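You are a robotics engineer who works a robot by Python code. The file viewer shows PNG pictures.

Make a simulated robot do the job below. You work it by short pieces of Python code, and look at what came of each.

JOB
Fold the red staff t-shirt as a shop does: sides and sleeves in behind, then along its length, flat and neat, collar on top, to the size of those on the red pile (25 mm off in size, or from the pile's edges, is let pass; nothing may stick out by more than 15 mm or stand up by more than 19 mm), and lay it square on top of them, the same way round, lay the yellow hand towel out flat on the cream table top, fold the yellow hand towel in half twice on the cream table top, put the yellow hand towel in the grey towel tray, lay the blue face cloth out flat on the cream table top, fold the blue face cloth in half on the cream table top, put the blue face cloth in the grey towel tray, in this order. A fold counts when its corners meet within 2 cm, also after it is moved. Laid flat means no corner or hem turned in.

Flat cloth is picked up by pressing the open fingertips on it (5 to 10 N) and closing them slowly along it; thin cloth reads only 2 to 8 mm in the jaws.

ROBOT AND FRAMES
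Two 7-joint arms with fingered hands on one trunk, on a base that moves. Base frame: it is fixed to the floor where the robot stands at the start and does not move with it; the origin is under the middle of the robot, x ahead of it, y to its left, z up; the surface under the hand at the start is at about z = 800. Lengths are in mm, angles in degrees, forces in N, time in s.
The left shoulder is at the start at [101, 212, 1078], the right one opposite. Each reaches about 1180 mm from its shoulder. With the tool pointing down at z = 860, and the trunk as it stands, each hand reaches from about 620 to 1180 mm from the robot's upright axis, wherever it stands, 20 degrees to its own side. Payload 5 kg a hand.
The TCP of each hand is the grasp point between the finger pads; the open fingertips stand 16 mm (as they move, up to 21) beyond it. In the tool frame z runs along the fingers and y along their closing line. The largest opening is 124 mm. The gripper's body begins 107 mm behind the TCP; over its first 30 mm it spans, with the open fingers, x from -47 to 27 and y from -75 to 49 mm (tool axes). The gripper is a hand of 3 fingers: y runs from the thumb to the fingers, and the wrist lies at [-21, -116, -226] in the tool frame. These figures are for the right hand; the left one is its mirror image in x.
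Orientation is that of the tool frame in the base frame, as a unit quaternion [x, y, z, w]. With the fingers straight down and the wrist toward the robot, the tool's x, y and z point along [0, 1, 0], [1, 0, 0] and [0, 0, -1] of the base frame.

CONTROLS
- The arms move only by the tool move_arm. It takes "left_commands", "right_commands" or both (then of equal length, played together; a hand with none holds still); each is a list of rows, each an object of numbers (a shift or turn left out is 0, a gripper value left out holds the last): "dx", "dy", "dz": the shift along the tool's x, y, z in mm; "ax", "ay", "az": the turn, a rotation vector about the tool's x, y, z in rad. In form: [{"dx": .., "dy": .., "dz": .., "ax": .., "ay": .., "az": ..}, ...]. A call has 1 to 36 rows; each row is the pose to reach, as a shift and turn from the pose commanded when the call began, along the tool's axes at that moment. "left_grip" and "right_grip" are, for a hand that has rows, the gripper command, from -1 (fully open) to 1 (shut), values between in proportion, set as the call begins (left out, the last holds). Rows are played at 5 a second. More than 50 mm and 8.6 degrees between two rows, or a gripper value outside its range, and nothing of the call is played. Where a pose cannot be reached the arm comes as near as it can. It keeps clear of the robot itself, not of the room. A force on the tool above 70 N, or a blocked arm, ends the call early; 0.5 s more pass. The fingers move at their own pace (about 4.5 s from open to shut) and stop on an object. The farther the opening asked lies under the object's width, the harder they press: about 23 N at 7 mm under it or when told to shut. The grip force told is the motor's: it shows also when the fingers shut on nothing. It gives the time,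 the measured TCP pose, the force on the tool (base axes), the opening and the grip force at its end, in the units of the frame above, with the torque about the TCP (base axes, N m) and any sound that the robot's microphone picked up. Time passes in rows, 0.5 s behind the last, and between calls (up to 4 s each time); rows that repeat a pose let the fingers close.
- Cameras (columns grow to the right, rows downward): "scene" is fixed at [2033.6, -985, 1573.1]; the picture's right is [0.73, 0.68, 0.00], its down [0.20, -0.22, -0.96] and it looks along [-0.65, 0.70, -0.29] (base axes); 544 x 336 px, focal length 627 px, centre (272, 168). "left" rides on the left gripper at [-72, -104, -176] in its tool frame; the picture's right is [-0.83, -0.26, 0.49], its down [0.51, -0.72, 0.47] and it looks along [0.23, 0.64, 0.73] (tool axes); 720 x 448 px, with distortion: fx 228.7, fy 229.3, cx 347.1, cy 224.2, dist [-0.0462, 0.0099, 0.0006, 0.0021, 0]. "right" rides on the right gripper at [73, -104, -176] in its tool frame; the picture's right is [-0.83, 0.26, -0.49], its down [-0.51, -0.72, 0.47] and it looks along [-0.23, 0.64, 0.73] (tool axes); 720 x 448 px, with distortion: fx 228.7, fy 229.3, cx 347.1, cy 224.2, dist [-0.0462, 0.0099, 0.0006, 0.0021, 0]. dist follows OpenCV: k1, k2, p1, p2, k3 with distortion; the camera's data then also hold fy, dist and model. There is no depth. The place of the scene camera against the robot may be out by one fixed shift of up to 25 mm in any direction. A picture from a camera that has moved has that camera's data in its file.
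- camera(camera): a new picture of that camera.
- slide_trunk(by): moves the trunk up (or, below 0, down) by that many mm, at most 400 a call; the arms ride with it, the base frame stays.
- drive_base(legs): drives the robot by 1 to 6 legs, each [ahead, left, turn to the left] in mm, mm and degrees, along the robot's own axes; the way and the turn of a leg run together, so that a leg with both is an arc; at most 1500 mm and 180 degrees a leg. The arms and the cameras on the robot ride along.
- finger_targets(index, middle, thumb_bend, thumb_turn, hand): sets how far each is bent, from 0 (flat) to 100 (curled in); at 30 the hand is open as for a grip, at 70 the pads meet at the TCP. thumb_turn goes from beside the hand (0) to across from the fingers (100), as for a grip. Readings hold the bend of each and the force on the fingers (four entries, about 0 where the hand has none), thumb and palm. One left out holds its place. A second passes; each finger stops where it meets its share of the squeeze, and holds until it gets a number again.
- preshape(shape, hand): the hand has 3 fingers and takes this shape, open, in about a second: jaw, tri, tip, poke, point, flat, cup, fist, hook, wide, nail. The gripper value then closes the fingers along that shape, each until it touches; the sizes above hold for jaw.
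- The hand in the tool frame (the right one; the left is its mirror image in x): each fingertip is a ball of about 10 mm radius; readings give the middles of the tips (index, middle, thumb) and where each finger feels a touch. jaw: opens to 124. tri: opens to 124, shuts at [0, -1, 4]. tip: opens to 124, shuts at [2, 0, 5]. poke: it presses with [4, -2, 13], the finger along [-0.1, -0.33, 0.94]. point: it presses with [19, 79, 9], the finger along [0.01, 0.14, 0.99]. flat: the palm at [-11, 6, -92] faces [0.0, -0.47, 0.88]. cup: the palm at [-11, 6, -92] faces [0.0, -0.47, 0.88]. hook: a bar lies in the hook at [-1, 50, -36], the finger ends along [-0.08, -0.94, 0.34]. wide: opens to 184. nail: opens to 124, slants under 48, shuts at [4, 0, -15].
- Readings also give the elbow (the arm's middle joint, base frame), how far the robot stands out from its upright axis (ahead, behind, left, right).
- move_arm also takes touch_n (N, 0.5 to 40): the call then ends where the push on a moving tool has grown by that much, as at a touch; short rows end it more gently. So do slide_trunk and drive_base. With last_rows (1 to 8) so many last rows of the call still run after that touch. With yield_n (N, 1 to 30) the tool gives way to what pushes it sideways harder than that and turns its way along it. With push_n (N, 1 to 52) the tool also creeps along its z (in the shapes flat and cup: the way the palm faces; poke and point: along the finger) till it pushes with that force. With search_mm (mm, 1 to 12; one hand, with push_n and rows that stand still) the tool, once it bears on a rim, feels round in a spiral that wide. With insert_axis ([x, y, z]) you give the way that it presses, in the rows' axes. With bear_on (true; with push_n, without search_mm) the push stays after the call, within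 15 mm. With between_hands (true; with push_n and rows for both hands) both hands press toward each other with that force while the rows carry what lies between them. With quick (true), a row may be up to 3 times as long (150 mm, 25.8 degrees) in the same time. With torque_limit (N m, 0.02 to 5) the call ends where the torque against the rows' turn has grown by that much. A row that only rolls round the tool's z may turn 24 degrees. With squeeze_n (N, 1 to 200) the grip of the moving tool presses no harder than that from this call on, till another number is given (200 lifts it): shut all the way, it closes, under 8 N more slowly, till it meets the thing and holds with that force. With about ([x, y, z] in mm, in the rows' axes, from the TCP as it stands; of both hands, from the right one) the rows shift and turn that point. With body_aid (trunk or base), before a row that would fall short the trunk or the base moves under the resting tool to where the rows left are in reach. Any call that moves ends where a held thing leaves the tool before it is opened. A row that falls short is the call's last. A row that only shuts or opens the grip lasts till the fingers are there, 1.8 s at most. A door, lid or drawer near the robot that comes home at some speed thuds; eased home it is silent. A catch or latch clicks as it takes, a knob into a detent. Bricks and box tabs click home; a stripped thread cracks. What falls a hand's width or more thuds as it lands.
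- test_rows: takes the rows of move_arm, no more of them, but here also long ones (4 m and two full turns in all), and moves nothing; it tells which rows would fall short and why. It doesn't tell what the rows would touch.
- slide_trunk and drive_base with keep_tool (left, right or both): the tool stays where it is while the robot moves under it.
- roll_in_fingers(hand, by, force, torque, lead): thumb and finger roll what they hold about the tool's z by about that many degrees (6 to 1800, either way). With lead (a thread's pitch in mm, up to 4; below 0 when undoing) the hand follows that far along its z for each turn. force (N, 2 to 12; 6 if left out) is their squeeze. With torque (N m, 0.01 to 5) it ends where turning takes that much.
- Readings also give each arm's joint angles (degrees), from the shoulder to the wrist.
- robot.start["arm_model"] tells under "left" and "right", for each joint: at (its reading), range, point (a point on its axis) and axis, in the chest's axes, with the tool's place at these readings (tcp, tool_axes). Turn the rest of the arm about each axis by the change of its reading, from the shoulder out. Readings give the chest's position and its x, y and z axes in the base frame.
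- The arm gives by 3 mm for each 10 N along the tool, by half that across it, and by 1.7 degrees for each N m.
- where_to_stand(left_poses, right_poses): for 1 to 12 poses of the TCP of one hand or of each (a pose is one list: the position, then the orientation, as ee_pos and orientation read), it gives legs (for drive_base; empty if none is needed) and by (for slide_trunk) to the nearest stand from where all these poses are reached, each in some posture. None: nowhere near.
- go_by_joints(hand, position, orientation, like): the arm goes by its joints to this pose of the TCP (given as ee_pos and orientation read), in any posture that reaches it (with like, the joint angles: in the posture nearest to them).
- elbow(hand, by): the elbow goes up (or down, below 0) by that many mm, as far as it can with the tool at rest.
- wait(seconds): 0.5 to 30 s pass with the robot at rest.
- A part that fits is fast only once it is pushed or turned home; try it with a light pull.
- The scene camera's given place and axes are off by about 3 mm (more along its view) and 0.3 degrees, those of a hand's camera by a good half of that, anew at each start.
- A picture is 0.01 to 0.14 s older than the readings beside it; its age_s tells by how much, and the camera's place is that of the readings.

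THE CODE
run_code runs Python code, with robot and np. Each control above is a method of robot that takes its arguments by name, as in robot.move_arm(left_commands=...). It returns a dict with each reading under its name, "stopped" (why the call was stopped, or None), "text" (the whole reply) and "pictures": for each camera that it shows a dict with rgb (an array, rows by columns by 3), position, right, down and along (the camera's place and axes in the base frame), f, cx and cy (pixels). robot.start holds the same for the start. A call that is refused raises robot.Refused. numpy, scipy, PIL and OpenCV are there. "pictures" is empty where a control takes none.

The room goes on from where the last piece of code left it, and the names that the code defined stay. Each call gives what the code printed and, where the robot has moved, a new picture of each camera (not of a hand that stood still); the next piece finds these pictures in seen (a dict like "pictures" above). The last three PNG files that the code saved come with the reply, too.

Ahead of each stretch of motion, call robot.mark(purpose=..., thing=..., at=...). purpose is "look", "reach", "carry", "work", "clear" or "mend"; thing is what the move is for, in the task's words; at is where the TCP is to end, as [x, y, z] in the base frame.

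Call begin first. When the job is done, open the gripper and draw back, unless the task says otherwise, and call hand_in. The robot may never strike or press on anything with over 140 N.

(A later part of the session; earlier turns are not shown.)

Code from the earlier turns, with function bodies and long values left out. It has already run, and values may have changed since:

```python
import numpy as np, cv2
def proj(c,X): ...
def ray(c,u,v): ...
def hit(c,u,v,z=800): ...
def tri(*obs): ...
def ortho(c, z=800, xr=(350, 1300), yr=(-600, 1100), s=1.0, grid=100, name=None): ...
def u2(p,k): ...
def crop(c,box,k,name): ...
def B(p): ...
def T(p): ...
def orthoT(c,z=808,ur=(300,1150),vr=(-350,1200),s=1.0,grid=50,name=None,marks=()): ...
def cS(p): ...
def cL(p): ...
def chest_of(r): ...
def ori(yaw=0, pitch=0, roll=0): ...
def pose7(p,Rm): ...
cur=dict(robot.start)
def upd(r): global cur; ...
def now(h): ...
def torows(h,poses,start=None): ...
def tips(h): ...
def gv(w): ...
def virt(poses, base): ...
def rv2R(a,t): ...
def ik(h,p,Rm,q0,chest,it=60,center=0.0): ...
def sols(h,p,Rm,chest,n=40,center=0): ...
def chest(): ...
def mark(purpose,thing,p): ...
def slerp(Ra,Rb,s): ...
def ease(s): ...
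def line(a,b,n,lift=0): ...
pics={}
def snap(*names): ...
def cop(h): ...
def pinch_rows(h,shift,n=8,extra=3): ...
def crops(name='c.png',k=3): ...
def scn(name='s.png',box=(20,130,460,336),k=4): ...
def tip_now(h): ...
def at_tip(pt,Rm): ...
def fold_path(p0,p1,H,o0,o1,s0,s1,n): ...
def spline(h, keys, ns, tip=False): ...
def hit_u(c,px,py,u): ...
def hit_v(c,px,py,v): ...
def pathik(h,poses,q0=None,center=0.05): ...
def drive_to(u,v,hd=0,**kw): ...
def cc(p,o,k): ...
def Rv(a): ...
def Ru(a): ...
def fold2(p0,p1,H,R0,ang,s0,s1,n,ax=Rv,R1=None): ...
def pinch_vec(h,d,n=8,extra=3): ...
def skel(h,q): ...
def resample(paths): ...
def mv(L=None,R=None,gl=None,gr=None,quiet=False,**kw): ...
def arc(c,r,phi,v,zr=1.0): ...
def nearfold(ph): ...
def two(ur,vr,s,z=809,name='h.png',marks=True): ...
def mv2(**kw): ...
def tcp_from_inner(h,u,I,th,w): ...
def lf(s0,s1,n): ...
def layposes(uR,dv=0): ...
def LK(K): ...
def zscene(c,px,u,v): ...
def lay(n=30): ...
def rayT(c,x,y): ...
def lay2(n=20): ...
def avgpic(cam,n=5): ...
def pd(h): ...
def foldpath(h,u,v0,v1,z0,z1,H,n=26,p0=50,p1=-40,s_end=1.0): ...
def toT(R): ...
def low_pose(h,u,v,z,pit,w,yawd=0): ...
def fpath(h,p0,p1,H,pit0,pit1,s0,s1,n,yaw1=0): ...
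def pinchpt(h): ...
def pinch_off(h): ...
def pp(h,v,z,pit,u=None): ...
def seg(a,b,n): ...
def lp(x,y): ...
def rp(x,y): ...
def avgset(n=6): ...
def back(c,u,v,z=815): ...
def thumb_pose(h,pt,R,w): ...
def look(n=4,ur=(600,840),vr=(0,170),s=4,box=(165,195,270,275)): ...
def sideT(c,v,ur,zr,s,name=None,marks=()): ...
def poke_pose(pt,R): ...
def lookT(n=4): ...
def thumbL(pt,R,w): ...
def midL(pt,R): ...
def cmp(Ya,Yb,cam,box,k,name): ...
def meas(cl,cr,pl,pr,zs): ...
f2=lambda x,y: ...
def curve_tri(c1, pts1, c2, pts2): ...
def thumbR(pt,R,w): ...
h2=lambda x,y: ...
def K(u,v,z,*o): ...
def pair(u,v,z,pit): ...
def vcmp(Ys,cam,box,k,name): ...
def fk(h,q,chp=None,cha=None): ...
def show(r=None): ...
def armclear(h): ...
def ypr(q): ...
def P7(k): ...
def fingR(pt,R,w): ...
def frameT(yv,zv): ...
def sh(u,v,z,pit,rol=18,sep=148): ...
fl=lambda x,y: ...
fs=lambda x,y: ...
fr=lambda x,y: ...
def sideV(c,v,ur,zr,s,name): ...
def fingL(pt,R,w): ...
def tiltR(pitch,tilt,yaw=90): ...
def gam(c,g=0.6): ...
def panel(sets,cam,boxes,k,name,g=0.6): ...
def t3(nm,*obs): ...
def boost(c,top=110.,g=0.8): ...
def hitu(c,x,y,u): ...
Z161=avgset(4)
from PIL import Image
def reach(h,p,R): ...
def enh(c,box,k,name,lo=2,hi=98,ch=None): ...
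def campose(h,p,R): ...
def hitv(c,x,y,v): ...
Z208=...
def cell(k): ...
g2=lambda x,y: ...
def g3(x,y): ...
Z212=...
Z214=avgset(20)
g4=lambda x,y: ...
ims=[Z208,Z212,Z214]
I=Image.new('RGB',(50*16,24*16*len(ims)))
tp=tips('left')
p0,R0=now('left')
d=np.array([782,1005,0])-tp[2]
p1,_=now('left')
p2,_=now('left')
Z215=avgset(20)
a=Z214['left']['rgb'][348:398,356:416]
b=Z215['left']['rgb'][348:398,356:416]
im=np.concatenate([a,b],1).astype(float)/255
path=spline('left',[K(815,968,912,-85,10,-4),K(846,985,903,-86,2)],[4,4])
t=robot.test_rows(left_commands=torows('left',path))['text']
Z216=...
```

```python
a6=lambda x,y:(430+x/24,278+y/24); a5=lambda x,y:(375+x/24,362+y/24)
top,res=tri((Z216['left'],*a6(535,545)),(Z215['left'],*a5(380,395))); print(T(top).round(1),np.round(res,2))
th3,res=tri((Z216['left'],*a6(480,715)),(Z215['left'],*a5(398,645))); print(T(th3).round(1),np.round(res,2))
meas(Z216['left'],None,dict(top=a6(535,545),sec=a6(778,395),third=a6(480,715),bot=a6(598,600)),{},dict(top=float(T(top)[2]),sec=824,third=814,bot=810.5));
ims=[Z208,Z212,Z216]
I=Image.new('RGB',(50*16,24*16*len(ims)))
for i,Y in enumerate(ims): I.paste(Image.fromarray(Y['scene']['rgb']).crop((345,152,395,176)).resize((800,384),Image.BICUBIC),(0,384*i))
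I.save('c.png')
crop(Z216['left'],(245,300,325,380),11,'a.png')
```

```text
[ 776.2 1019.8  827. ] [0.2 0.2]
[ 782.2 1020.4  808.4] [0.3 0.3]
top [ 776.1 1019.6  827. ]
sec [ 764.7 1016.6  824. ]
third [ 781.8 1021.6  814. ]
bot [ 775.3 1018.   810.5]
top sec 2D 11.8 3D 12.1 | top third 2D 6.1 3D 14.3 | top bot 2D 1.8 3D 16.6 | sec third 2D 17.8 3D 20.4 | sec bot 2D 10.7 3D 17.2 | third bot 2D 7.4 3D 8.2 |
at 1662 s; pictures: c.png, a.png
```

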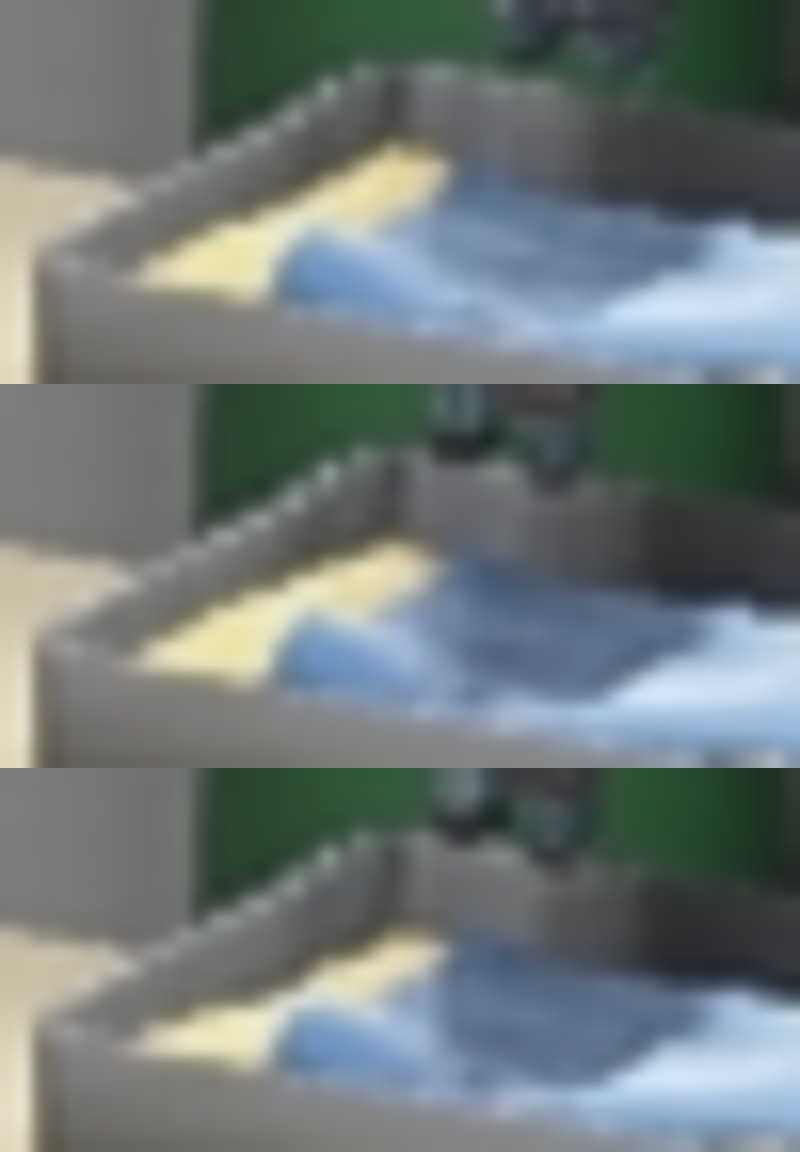

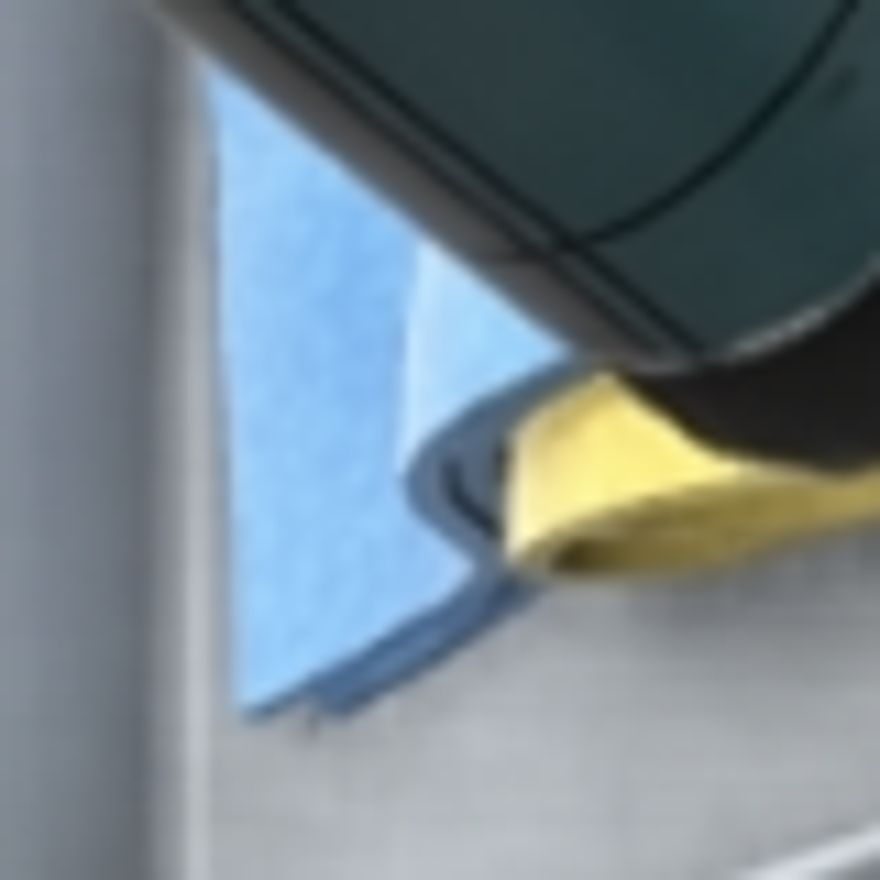

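```python
Rp=ori(-84,19,-9); w=112
path=spline('left',[thumbL((800,1018,885),ori(-85,13,-4),w),thumbL((775.5,1012,868),Rp,w)],[5,5])
t=robot.test_rows(left_commands=torows('left',path+[thumbL((776,1012,820),Rp,w)]))['text']; print(t[:200])
if t.startswith('every'):
    mark('mend','yellow hand towel',thumbL((776,1012,824),Rp,w)[0])
    mv2(L=path,touch_n=3,quiet=True)
    tp=tips('left'); print(tp.round(1))
    p0,R0=now('left'); d=np.array([775.8,1012.5,0])-tp[2]; d[2]=0; print(d.round(1))
    r=mv(L=seg((p0,R0),p0+d+[0,0,-20],3)+seg((p0+d+[0,0,-20],R0),p0+d+[0,0,-48],9),touch_n=3.5)
    print(tips('left').round(1))
```

```text
every row is in reach
left fingertips at the last pose, as now bent (base frame): [[664.0, 979.0, 864.0], [688.0, 983.0, 860.0], [644.0, 1101.0, 821.0]]
[[ 781.8  887.8  911.1]
 [ 805.   888.1  906.8]
 [ 777.4 1011.9  867.9]]
[-1.6  0.6  0. ]
t 1669.0 stopped: stopped in row 12 (left hand): the force on the tool changed by as much as was asked; the commanded pose now lies on the row's line, as far along as the tool got
  left [781.8 952.  851. ] F [-0.1, -0.4, 0.8] w 111.3 g 0.0 q [84, 45, -107, 23, -15, 93, 66] elb [ 453.  966. 1201.]
  right [ 543.4 -182.9  980.5] F [-0.4, 0.2, 0.6] w 58.0 g 0.0 q [44, 77, -42, 67, 153, -78, -103] elb [  83. -203. 1241.]
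!! stopped in row 12 (left hand): the force on the tool changed by as much as was asked; the commanded pose now lies on the row's line, as far along as the tool got []
[[ 779.9  889.1  868.3]
 [ 803.1  889.4  863.9]
 [ 775.  1014.1  827.5]]
at 1669 s; pictures: scene, left
```

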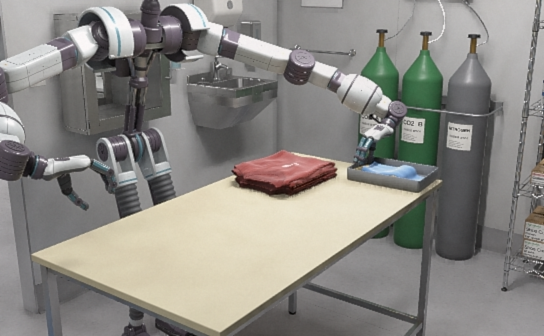

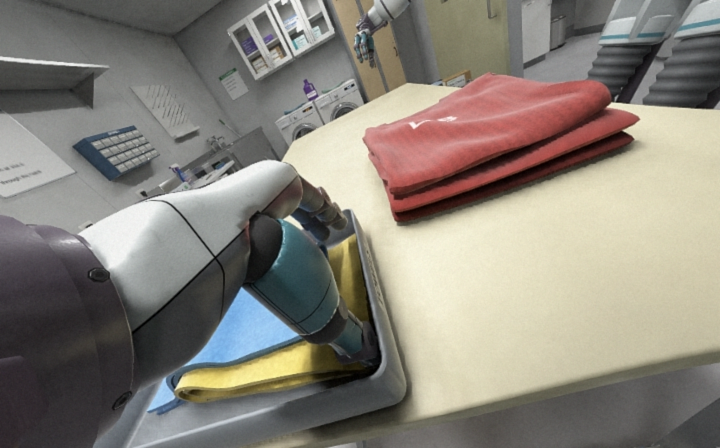

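```python
p1,_=now('left')
mv2(L=seg((p1,R0),p1+[0.5,0,-2.5],2)+[(p1+[0.5,0,-2.5],R0)]*12)
print(tips('left').round(1))
mark('clear','yellow hand towel',(846,985,903))
p2,_=now('left')
mv2(L=seg((p2,R0),p2+[1,0,22],5)+seg((p2+[1,0,22],R0),p2+[2,2,50],3),quiet=True)
Z217=avgset(20); pics.update(Z217)
q=proj(pics['left'],B(np.array([776,1019,822.]))); b7=(int(q[0])-20,int(q[1])-18); print(b7)
crop(gam(pics['left'],0.5),(b7[0],b7[1],b7[0]+40,b7[1]+36),24,'l2.png')
path=spline('left',[K(815,968,912,-85,10,-4),K(846,985,903,-86,2)],[4,4])
mv2(L=path,touch_n=3)
Z218=avgset(30); pics.update(Z218)
crop(gam(pics['left'],0.6),(430,278,475,314),24,'l.png')
ims=[Z208,Z216,Z218]
I=Image.new('RGB',(50*16,24*16*len(ims)))
for i,Y in enumerate(ims): I.paste(Image.fromarray(Y['scene']['rgb']).crop((345,152,395,176)).resize((800,384),Image.BICUBIC),(0,384*i))
I.save('c.png')
```

```text
t 1672.3 stopped: None
  left [782.9 952.9 849.2] F [-1.9, -0.1, 3.3] w 111.2 g 0.0 q [83, 44, -107, 19, -15, 95, 66] elb [ 458.  955. 1194.]
  right [ 543.  -183.1  980.7] F [-0.4, 0.1, 0.8] w 58.0 g 0.1 q [44, 77, -42, 67, 153, -78, -103] elb [  83. -203. 1242.]
[[ 781.2  890.   866.6]
 [ 804.4  890.3  862.2]
 [ 775.9 1014.9  825.6]]
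(375, 359)
t 1677.7 stopped: None
  left [845.9 984.2 903.1] F [0.4, -0.4, -0.9] w 112.3 g 0.1 q [95, 48, -111, 32, -29, 80, 70] elb [ 460.  982. 1268.]
  right [ 543.6 -183.1  980.6] F [-0.3, 0.2, 0.5] w 58.0 g 0.2 q [44, 77, -42, 67, 153, -78, -103] elb [  83. -203. 1242.]
at 1678 s; pictures: scene, left, l2.png, l.png, c.png
```

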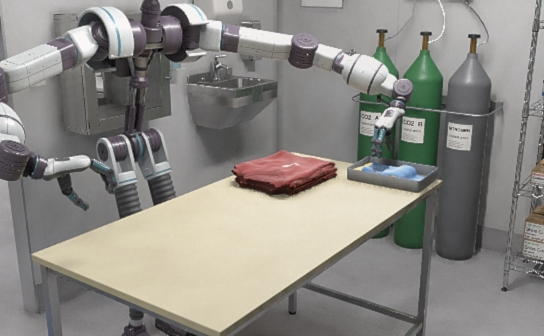

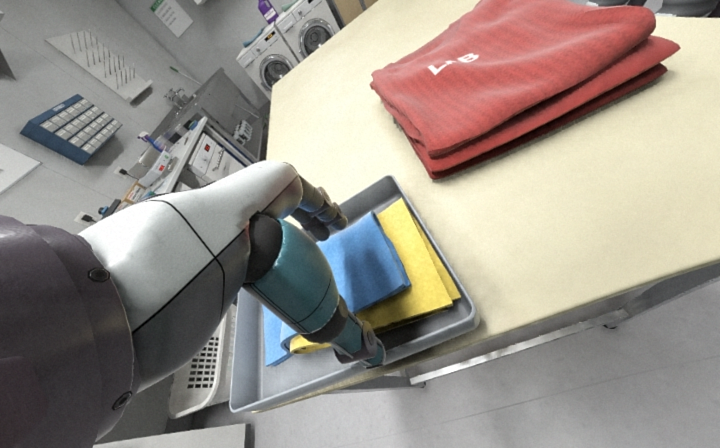

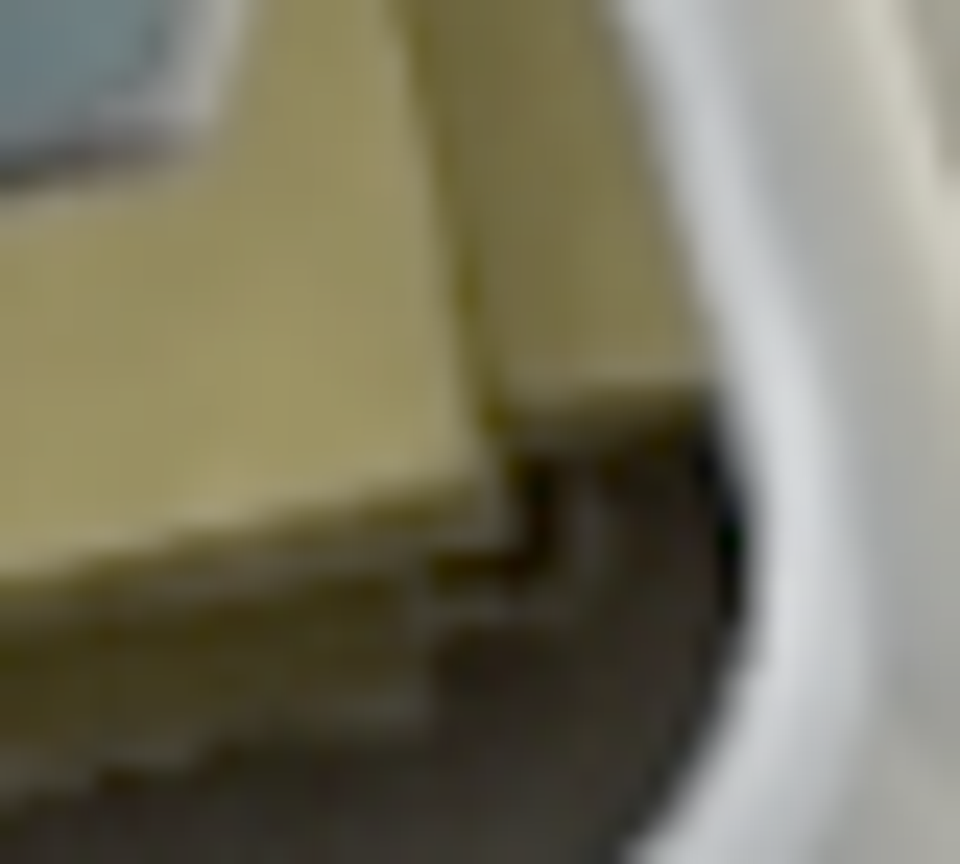

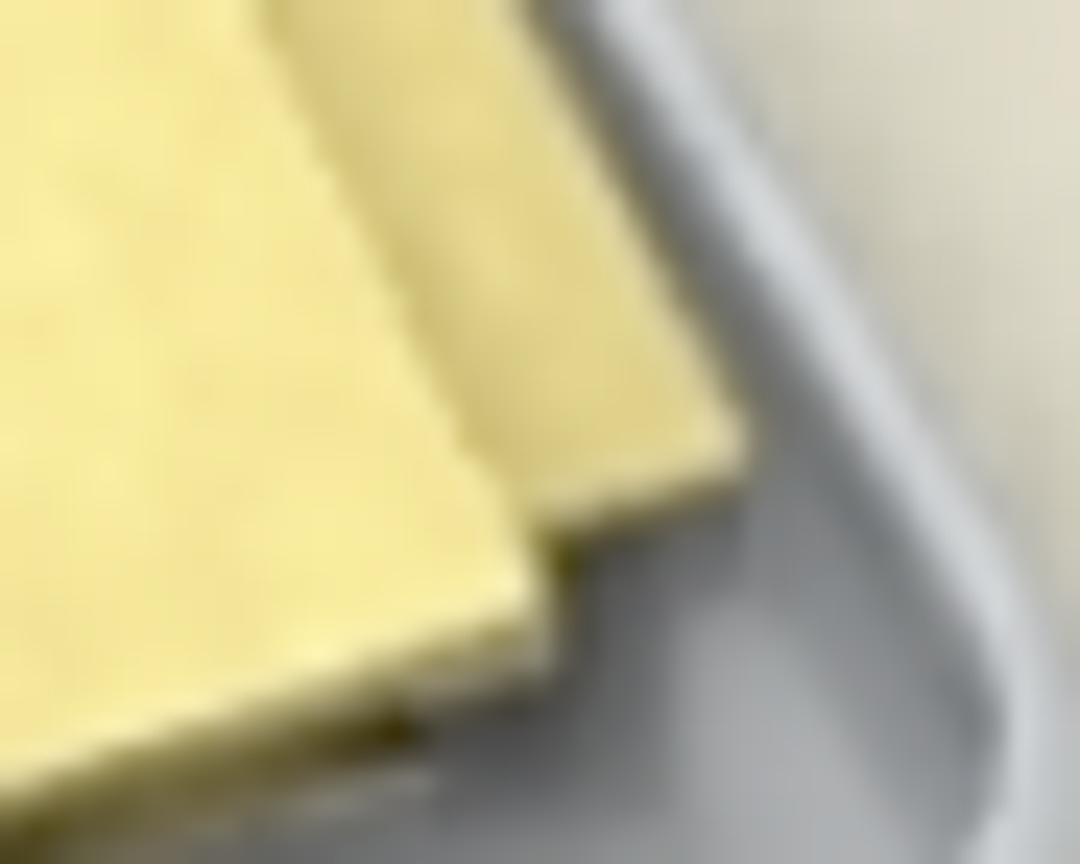

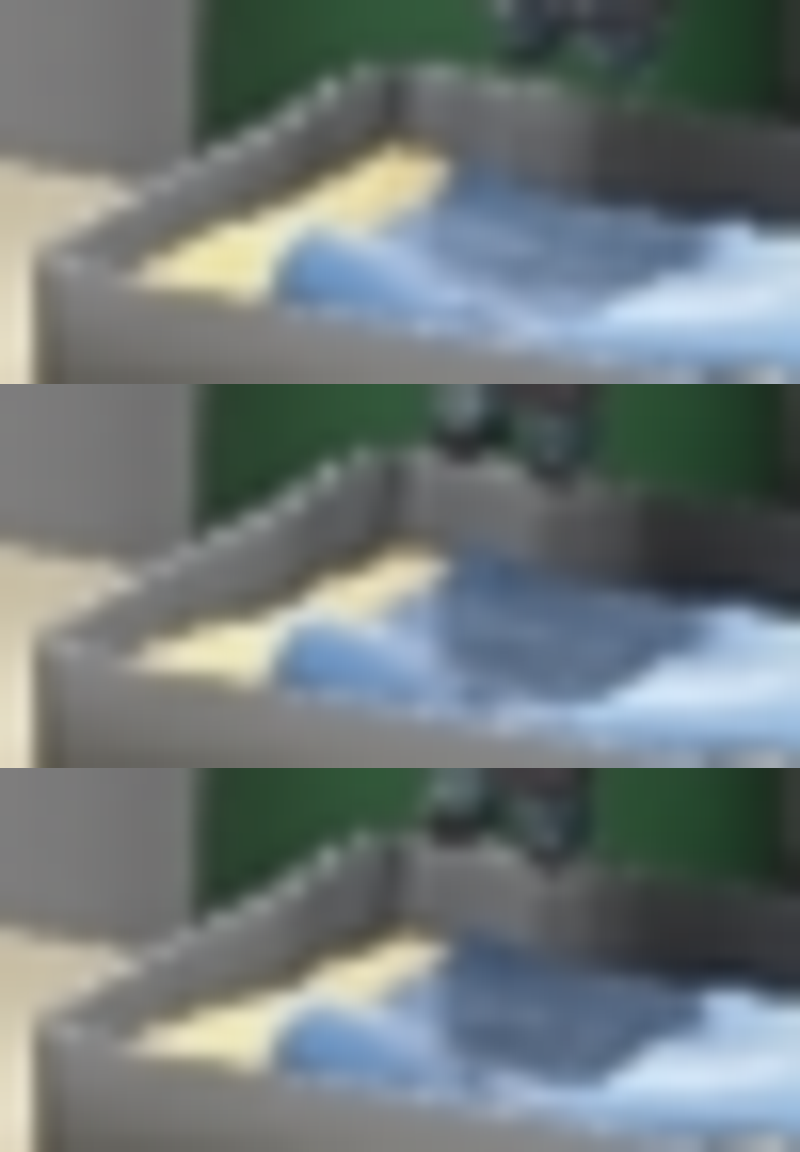

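```python
path=spline('left',[thumbL((803,1018,885),ori(-85,13,-4),w),thumbL((782,1011,868),Rp,w)],[5,5])
t=robot.test_rows(left_commands=torows('left',path+[thumbL((782,1012,824),Rp,w)]))['text']; print(t[:200])
if t.startswith('every'):
    mark('mend','yellow hand towel',thumbL((776.5,1013,828),Rp,w)[0])
    mv2(L=path,touch_n=3,quiet=True)
    tp=tips('left'); p0,R0=now('left'); d=np.array([783.0,1011.5,0])-tp[2]; d[2]=0; print(d.round(1))
    r=mv(L=seg((p0,R0),p0+d+[0,0,-20],3)+seg((p0+d+[0,0,-20],R0),p0+d+[0,0,-46],8),touch_n=2.5)
    tp=tips('left'); print(tp.round(1))
    p1,_=now('left'); dx=776.0-tp[2][0]; print(dx)
    mv2(L=seg((p1,R0),p1+[dx,0,-0.7],6)+[(p1+[dx,0,-0.7],R0)]*4)
    print(tips('left').round(1))
    mark('clear','yellow hand towel',(846,985,903))
    p2,_=now('left')
    mv2(L=seg((p2,R0),p2+[1,0,22],5)+seg((p2+[1,0,22],R0),p2+[2,2,50],3),quiet=True)
    Z219=avgset(20); pics.update(Z219)
    q=proj(pics['left'],B(np.array([774,1019,822.]))); b9=(int(q[0])-20,int(q[1])-18); print(b9)
    crop(gam(pics['left'],0.5),(b9[0],b9[1],b9[0]+40,b9[1]+36),24,'l2.png')
    mv2(L=spline('left',[K(815,968,912,-85,10,-4),K(846,985,903,-86,2)],[4,4]),touch_n=3)
    Z220=avgset(30); pics.update(Z220)
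    crop(gam(pics['left'],0.6),(430,278,475,314),24,'l.png')
    ims=[Z208,Z218,Z220]
    I=Image.new('RGB',(50*16,24*16*len(ims)))
    for i,Y in enumerate(ims): I.paste(Image.fromarray(Y['scene']['rgb']).crop((345,152,395,176)).resize((800,384),Image.BICUBIC),(0,384*i))
    I.save('c.png')
```

```text
every row is in reach
left fingertips at the last pose, as now bent (base frame): [[671.0, 979.0, 867.0], [694.0, 984.0, 864.0], [650.0, 1103.0, 824.0]]
[-0.  -0.6  0. ]
t 1684.1 stopped: stopped in row 11 (left hand): the force on the tool changed by as much as was asked; the commanded pose now lies on the row's line, as far along as the tool got
  left [790.3 949.4 853.7] F [0.2, -0.4, 1.1] w 112.9 g 0.1 q [83, 44, -104, 19, -17, 95, 66] elb [ 460.  952. 1193.]
  right [ 543.4 -182.9  980.5] F [-0.2, 0.2, 0.5] w 58.0 g 0.1 q [44, 77, -42, 67, 153, -78, -103] elb [  83. -203. 1241.]
!! stopped in row 11 (left hand): the force on the tool changed by as much as was asked; the commanded pose now lies on the row's line, as far along as the tool got []
[[ 788.9  886.5  871. ]
 [ 812.2  887.   866.9]
 [ 782.5 1010.5  829.1]]
-6.4881501128188575
t 1686.2 stopped: None
  left [783.7 949.2 852.9] F [1.1, 0.2, 1.1] w 112.9 g 0.1 q [83, 45, -104, 22, -18, 94, 67] elb [ 453.  964. 1199.]
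  right [ 543.3 -183.1  980.6] F [-0.1, -0.2, 0.5] w 58.0 g 0.0 q [44, 77, -42, 67, 153, -78, -103] elb [  83. -203. 1242.]
[[ 781.7  886.2  870.3]
 [ 805.   886.5  866. ]
 [ 776.5 1011.8  828.2]]
(380, 365)
t 1691.6 stopped: None
  left [846.4 985.1 903. ] F [0.2, -0.2, -1.1] w 111.5 g 0.0 q [94, 48, -108, 31, -32, 80, 71] elb [ 460.  981. 1264.]
  right [ 543.4 -182.9  980.9] F [-0.5, 0.1, 0.7] w 58.0 g 0.0 q [44, 77, -42, 67, 153, -79, -103] elb [  83. -203. 1242.]
at 1692 s; pictures: scene, l2.png, l.png, c.png
```

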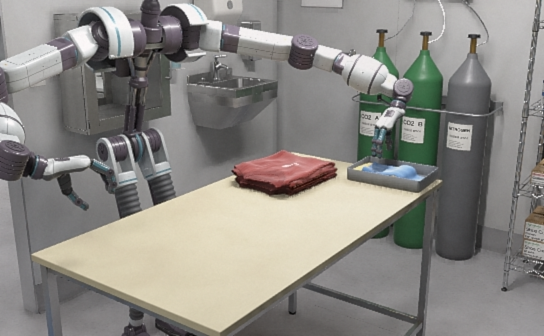

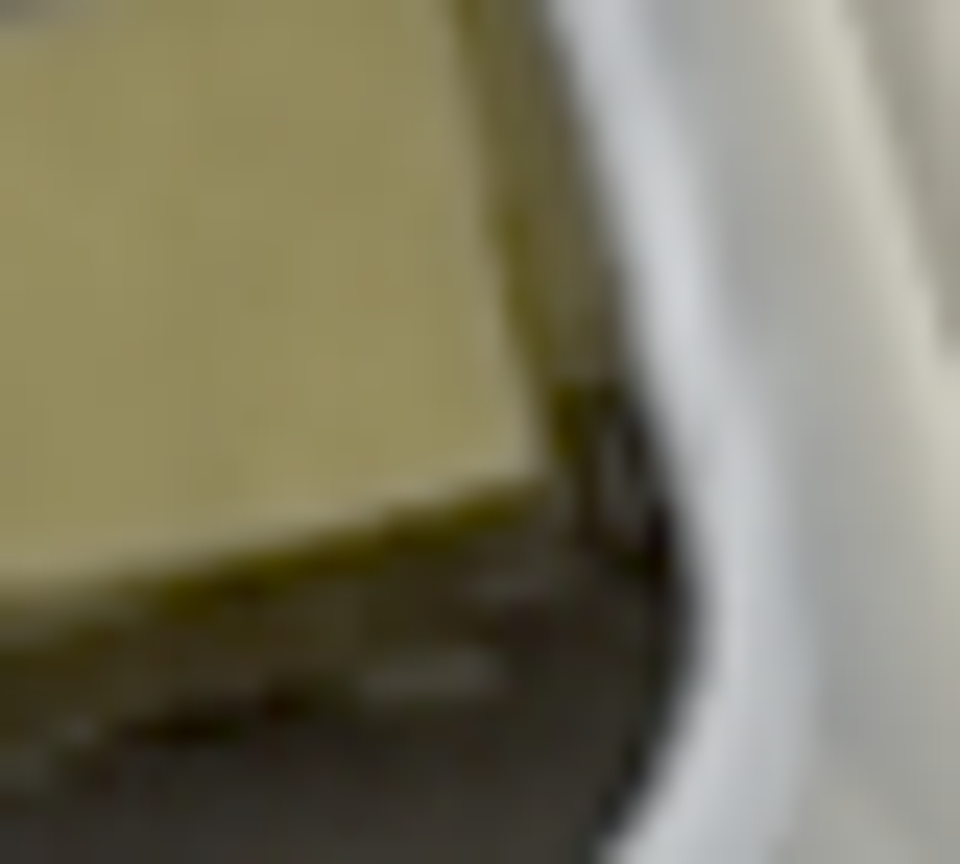

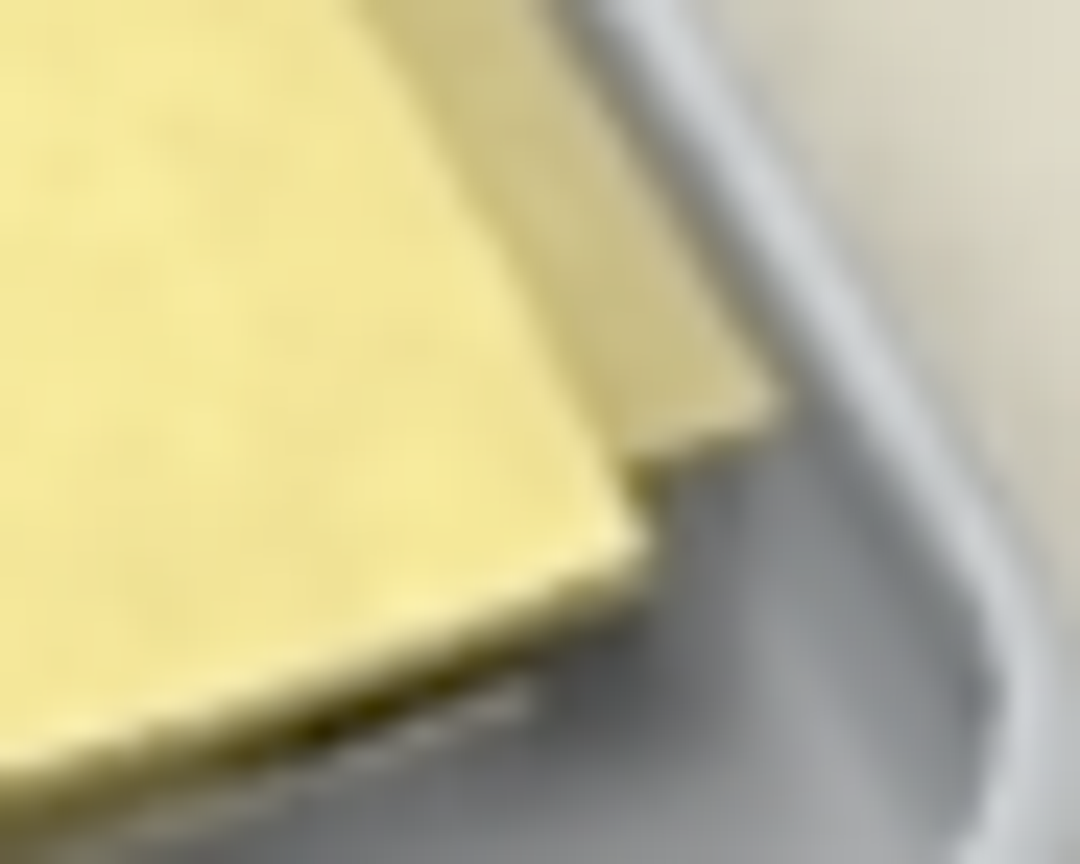

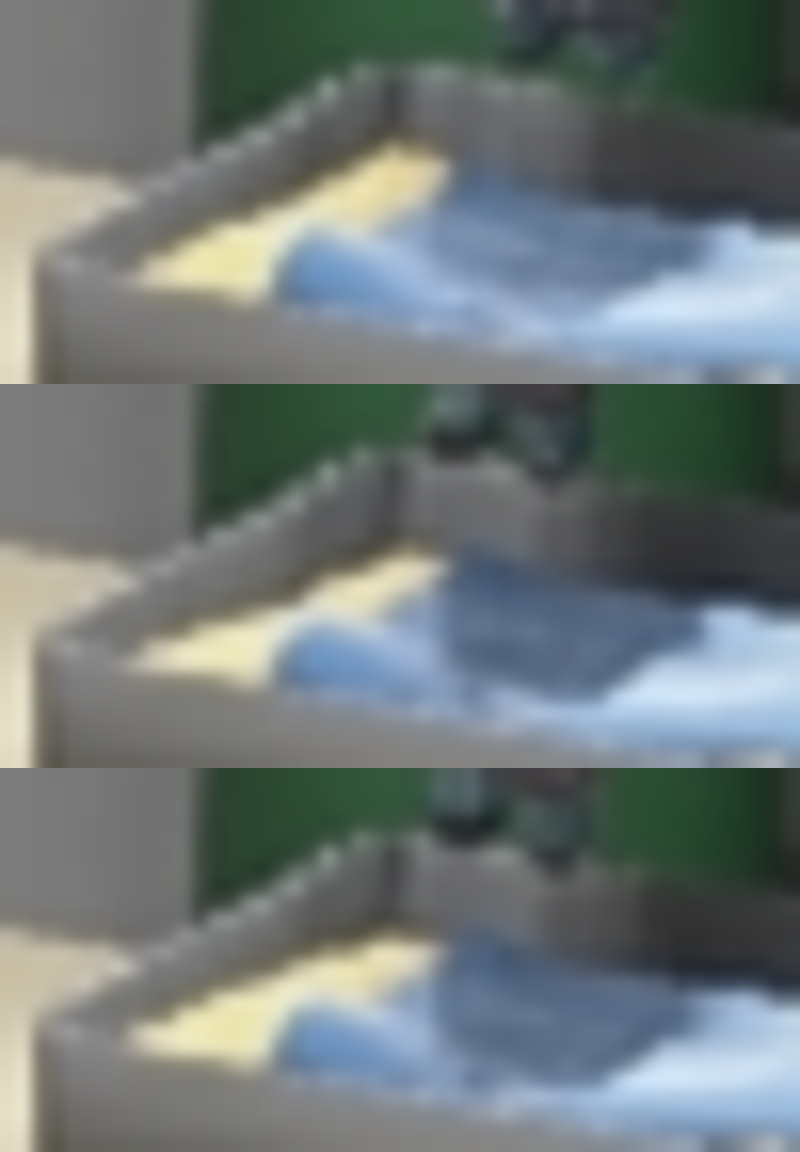

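```python
a9=lambda x,y:(380+x/24,365+y/24)
top,res=tri((Z220['left'],*a6(655,542)),(Z219['left'],*a9(545,470))); print(T(top).round(1),np.round(res,2))
th3,res=tri((Z220['left'],*a6(530,705)),(Z219['left'],*a9(500,675))); print(T(th3).round(1),np.round(res,2))
meas(Z220['left'],None,dict(top=a6(655,542),sec=a6(785,405),third=a6(530,705),bot=a6(640,590)),{},dict(top=829,sec=823,third=814,bot=810.5));
a=Z208['left']['rgb'][258:298,385:425]; b=Z220['left']['rgb'][258:298,385:425]
Image.fromarray(np.concatenate([a,b],1)).resize((80*14,40*14),Image.BICUBIC).save('c.png')
a=Z208['left']['rgb'][330:380,250:300]; b=Z220['left']['rgb'][330:380,250:300]
Image.fromarray(np.concatenate([a,b],1)).resize((100*11,50*11),Image.BICUBIC).save('a.png')
I=Image.new('RGB',(130*8,65*8*2))
for i,Y in enumerate([Z161,Z220]): I.paste(Image.fromarray(Y['scene']['rgb']).crop((220,140,350,205)).resize((130*8,65*8),Image.BICUBIC),(0,65*8*i))
I.save('s.png')
```

```text
[ 770.7 1022.7  829.1] [0.3 0.3]
[ 778.7 1021.2  808.1] [0. 0.]
top [ 770.5 1022.3  829. ]
sec [ 763.4 1017.5  823. ]
third [ 778.5 1022.7  814. ]
bot [ 772.3 1018.9  810.5]
top sec 2D 8.6 3D 10.5 | top third 2D 7.9 3D 17.0 | top bot 2D 3.8 3D 18.9 | sec third 2D 15.9 3D 18.3 | sec bot 2D 9.0 3D 15.4 | third bot 2D 7.2 3D 8.0 |
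at 1692 s; pictures: c.png, a.png, s.png
```

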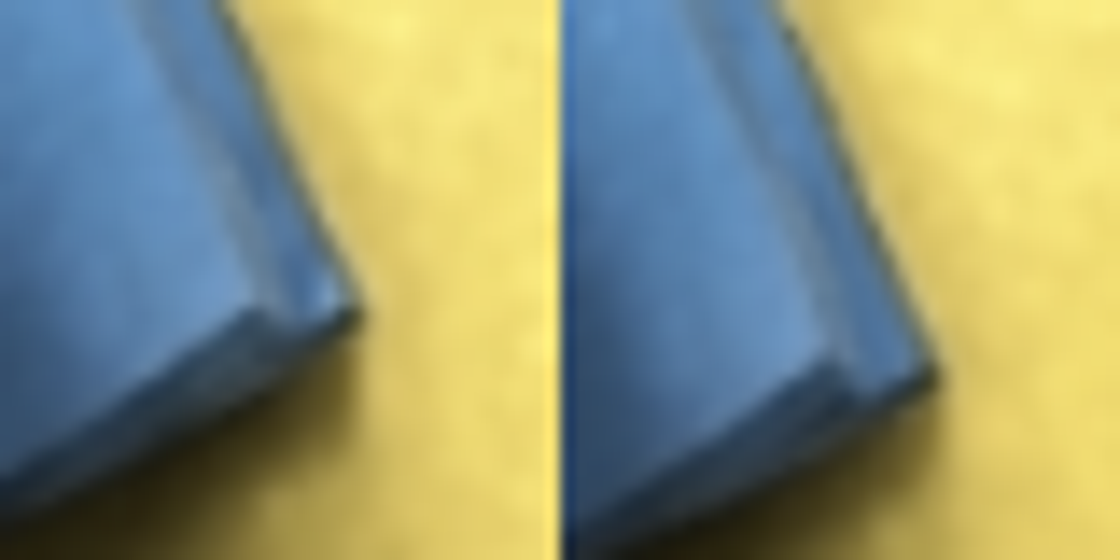

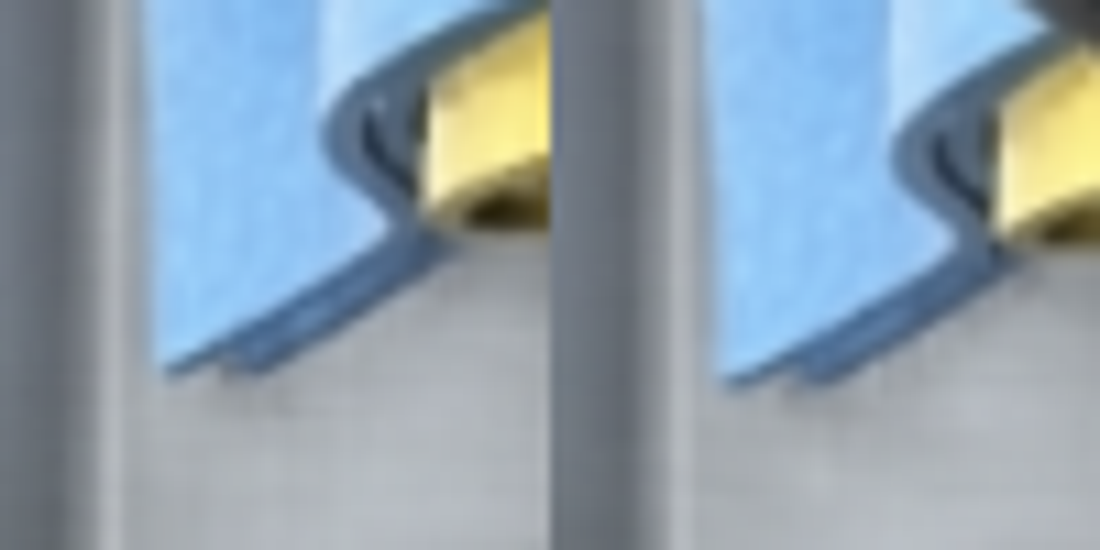

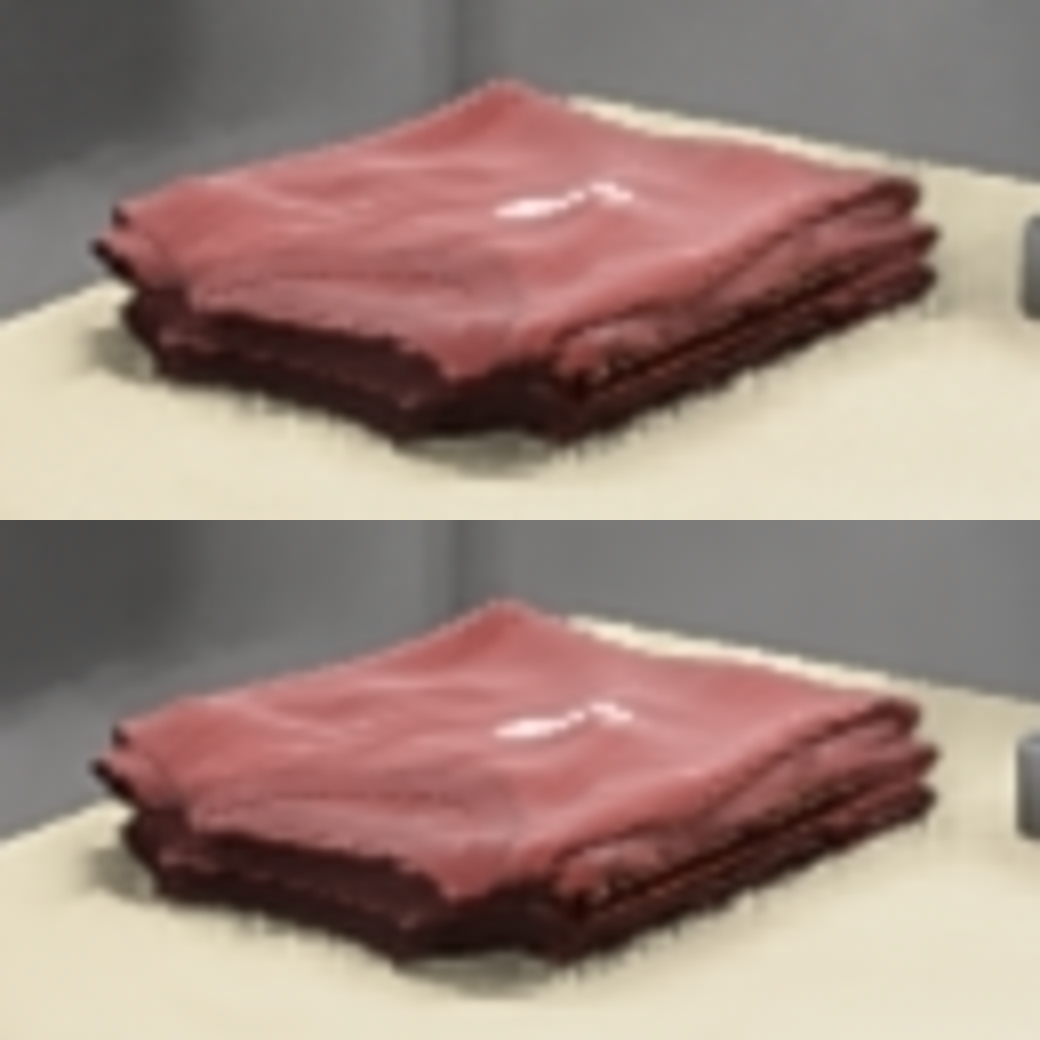

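```python
path=spline('left',[K(820,985,975,-80,5),K(680,960,1060,-65,12)],[4,7])
t=robot.test_rows(left_commands=torows('left',path))['text']; print(t[:200])
if t.startswith('every'):
    mark('clear','blue face cloth',(680,960,1060))
    mv2(L=path)
    print(armclear('left'),cur['left_gripper_width'],cur['right_gripper_width'])
    Z221=avgset(8); pics.update(Z221)
    crop(pics['scene'],(215,120,455,215),5,'s.png')
    Image.fromarray(pics['left']['rgb']).resize((1440,896),Image.LANCZOS).save('l.png')
```

```text
every row is in reach
left fingertips at the last pose, as now bent (base frame): [[582.0, 979.0, 1068.0], [602.0, 992.0, 1068.0], [520.0, 1093.0, 1042.0]]
t 1694.3 stopped: None
  left [ 679.8  960.  1059.6] F [0.0, -0.5, -1.6] w 111.5 g 0.1 q [112, 87, -108, 91, -42, 57, 105] elb [ 199. 1153. 1337.]
  right [ 543.6 -182.9  980.5] F [-0.2, 0.1, 0.6] w 58.0 g 0.2 q [44, 77, -42, 68, 153, -78, -103] elb [  83. -203. 1241.]
[([199.0, 1153.0], 1277), ([350.0, 1140.0], 1237), ([437.0, 1132.0], 1220), ([511.0, 1125.0], 1214), ([632.0, 1115.0], 1201)] 111.5 58.0
at 1694 s; pictures: scene, left, s.png, l.png
```

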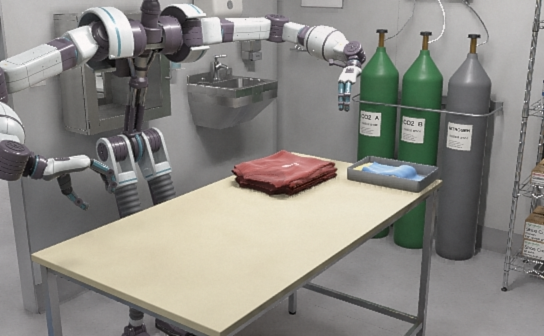

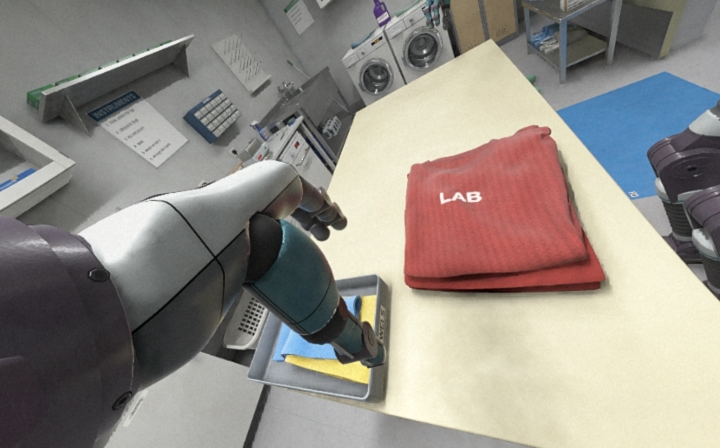

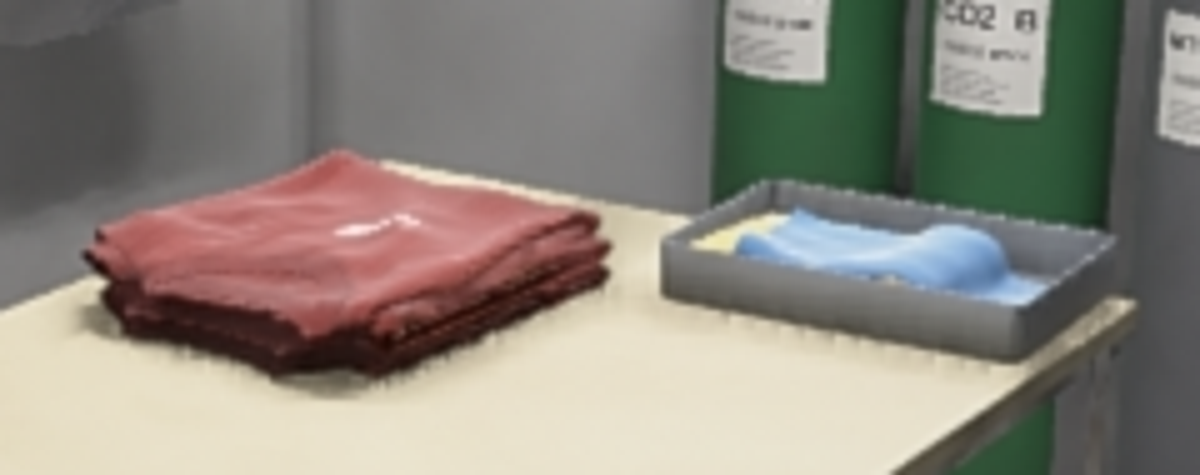

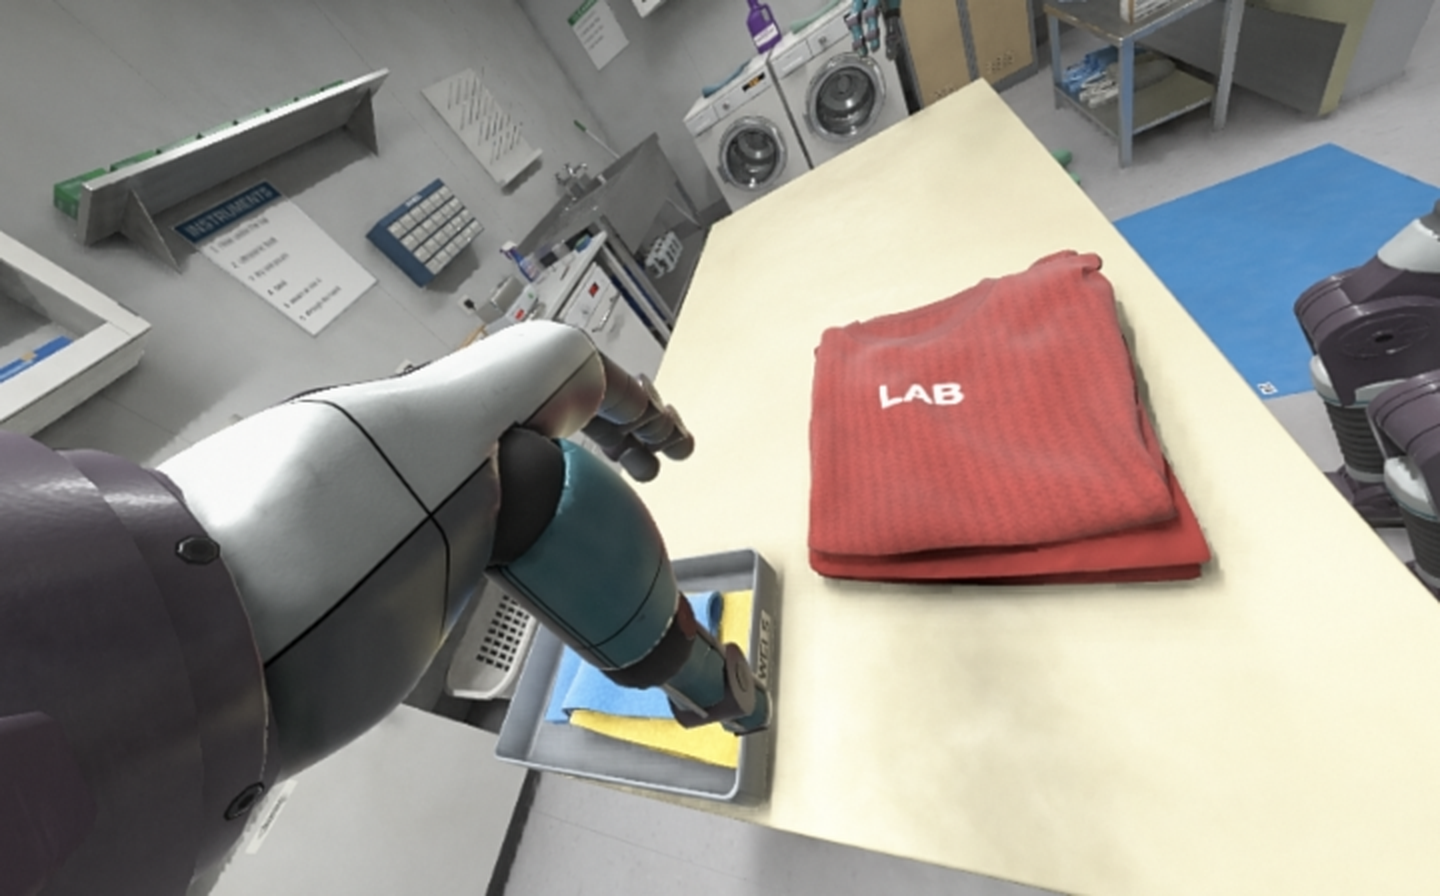

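```python
c=Z221['left']; print(T(c['position']).round())
for nm,(x,y_),zs in [('shirt near corner',(588.5,260),(862,872)),('pile near corner',(605,279),(838,848)),('shirt far corner',(406,275),(858,866)),('pile far corner',(406,284),(836,846))]:
    print(nm,[T(hit(c,x,y_,z)).round().tolist() for z in zs])
t3('shirt near',(c,588.5,260),(Z221['scene'],215+335/5,120+150/5))
a=orthoT(c,z=864,ur=(380,760),vr=(470,920),s=1.6,grid=20); b=orthoT(c,z=842,ur=(380,760),vr=(470,920),s=1.6,grid=20)
I=Image.new('RGB',(a.width*2,a.height)); I.paste(a,(0,0)); I.paste(b,(a.width,0)); I.save('o.png')
```

```text
[ 556. 1057. 1211.]
shirt near corner [[466.0, 860.0, 862.0], [469.0, 866.0, 872.0]]
pile near corner [[454.0, 875.0, 838.0], [457.0, 880.0, 848.0]]
shirt far corner [[708.0, 853.0, 858.0], [705.0, 857.0, 866.0]]
pile far corner [[717.0, 859.0, 836.0], [713.0, 864.0, 846.0]]
shirt near [456. 854. 865.] [12.4 12.4]
at 1694 s; pictures: o.png
```

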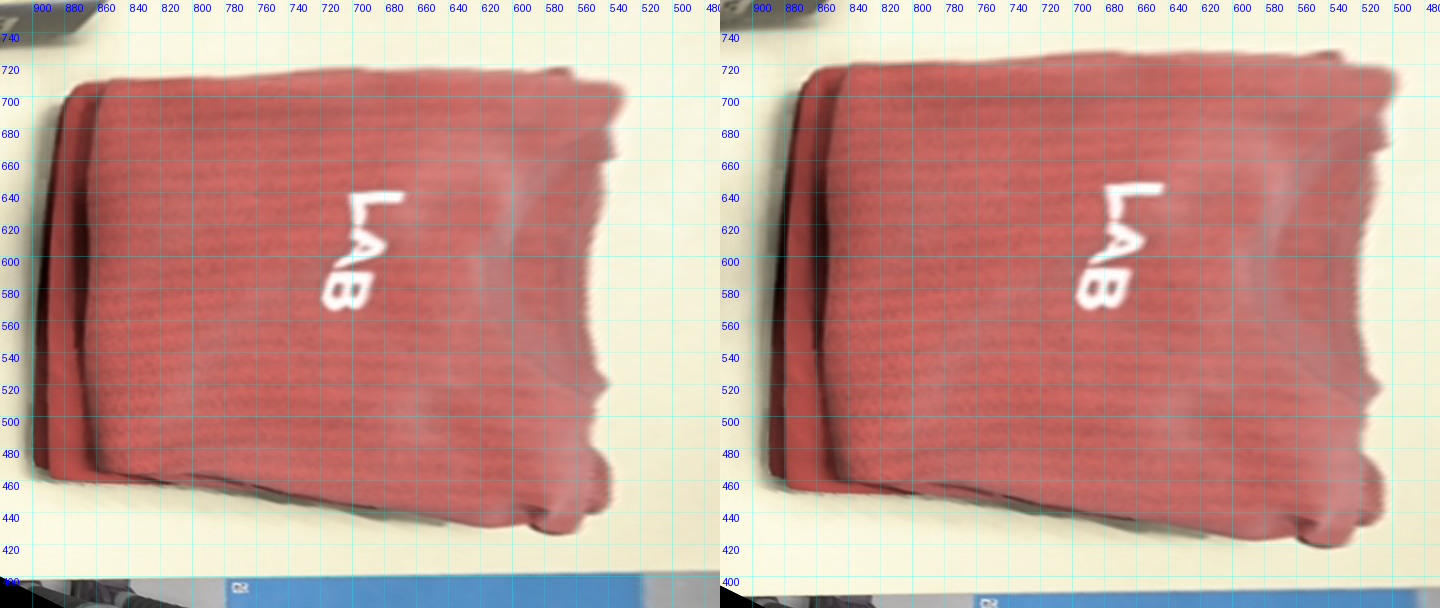

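```python
from PIL import Image
for c in ["scene","left"]:
    r = robot.camera(camera=c)
    p = r["pictures"][c]
    im = Image.fromarray(np.asarray(p["rgb"]).astype(np.uint8))
    im = im.resize((im.width*2, im.height*2), Image.LANCZOS)
    im.save(f"final_{c}.png")
print(r["text"][:1500])
```

```text
taken
at 1694 s; pictures: final_scene.png, final_left.png
```

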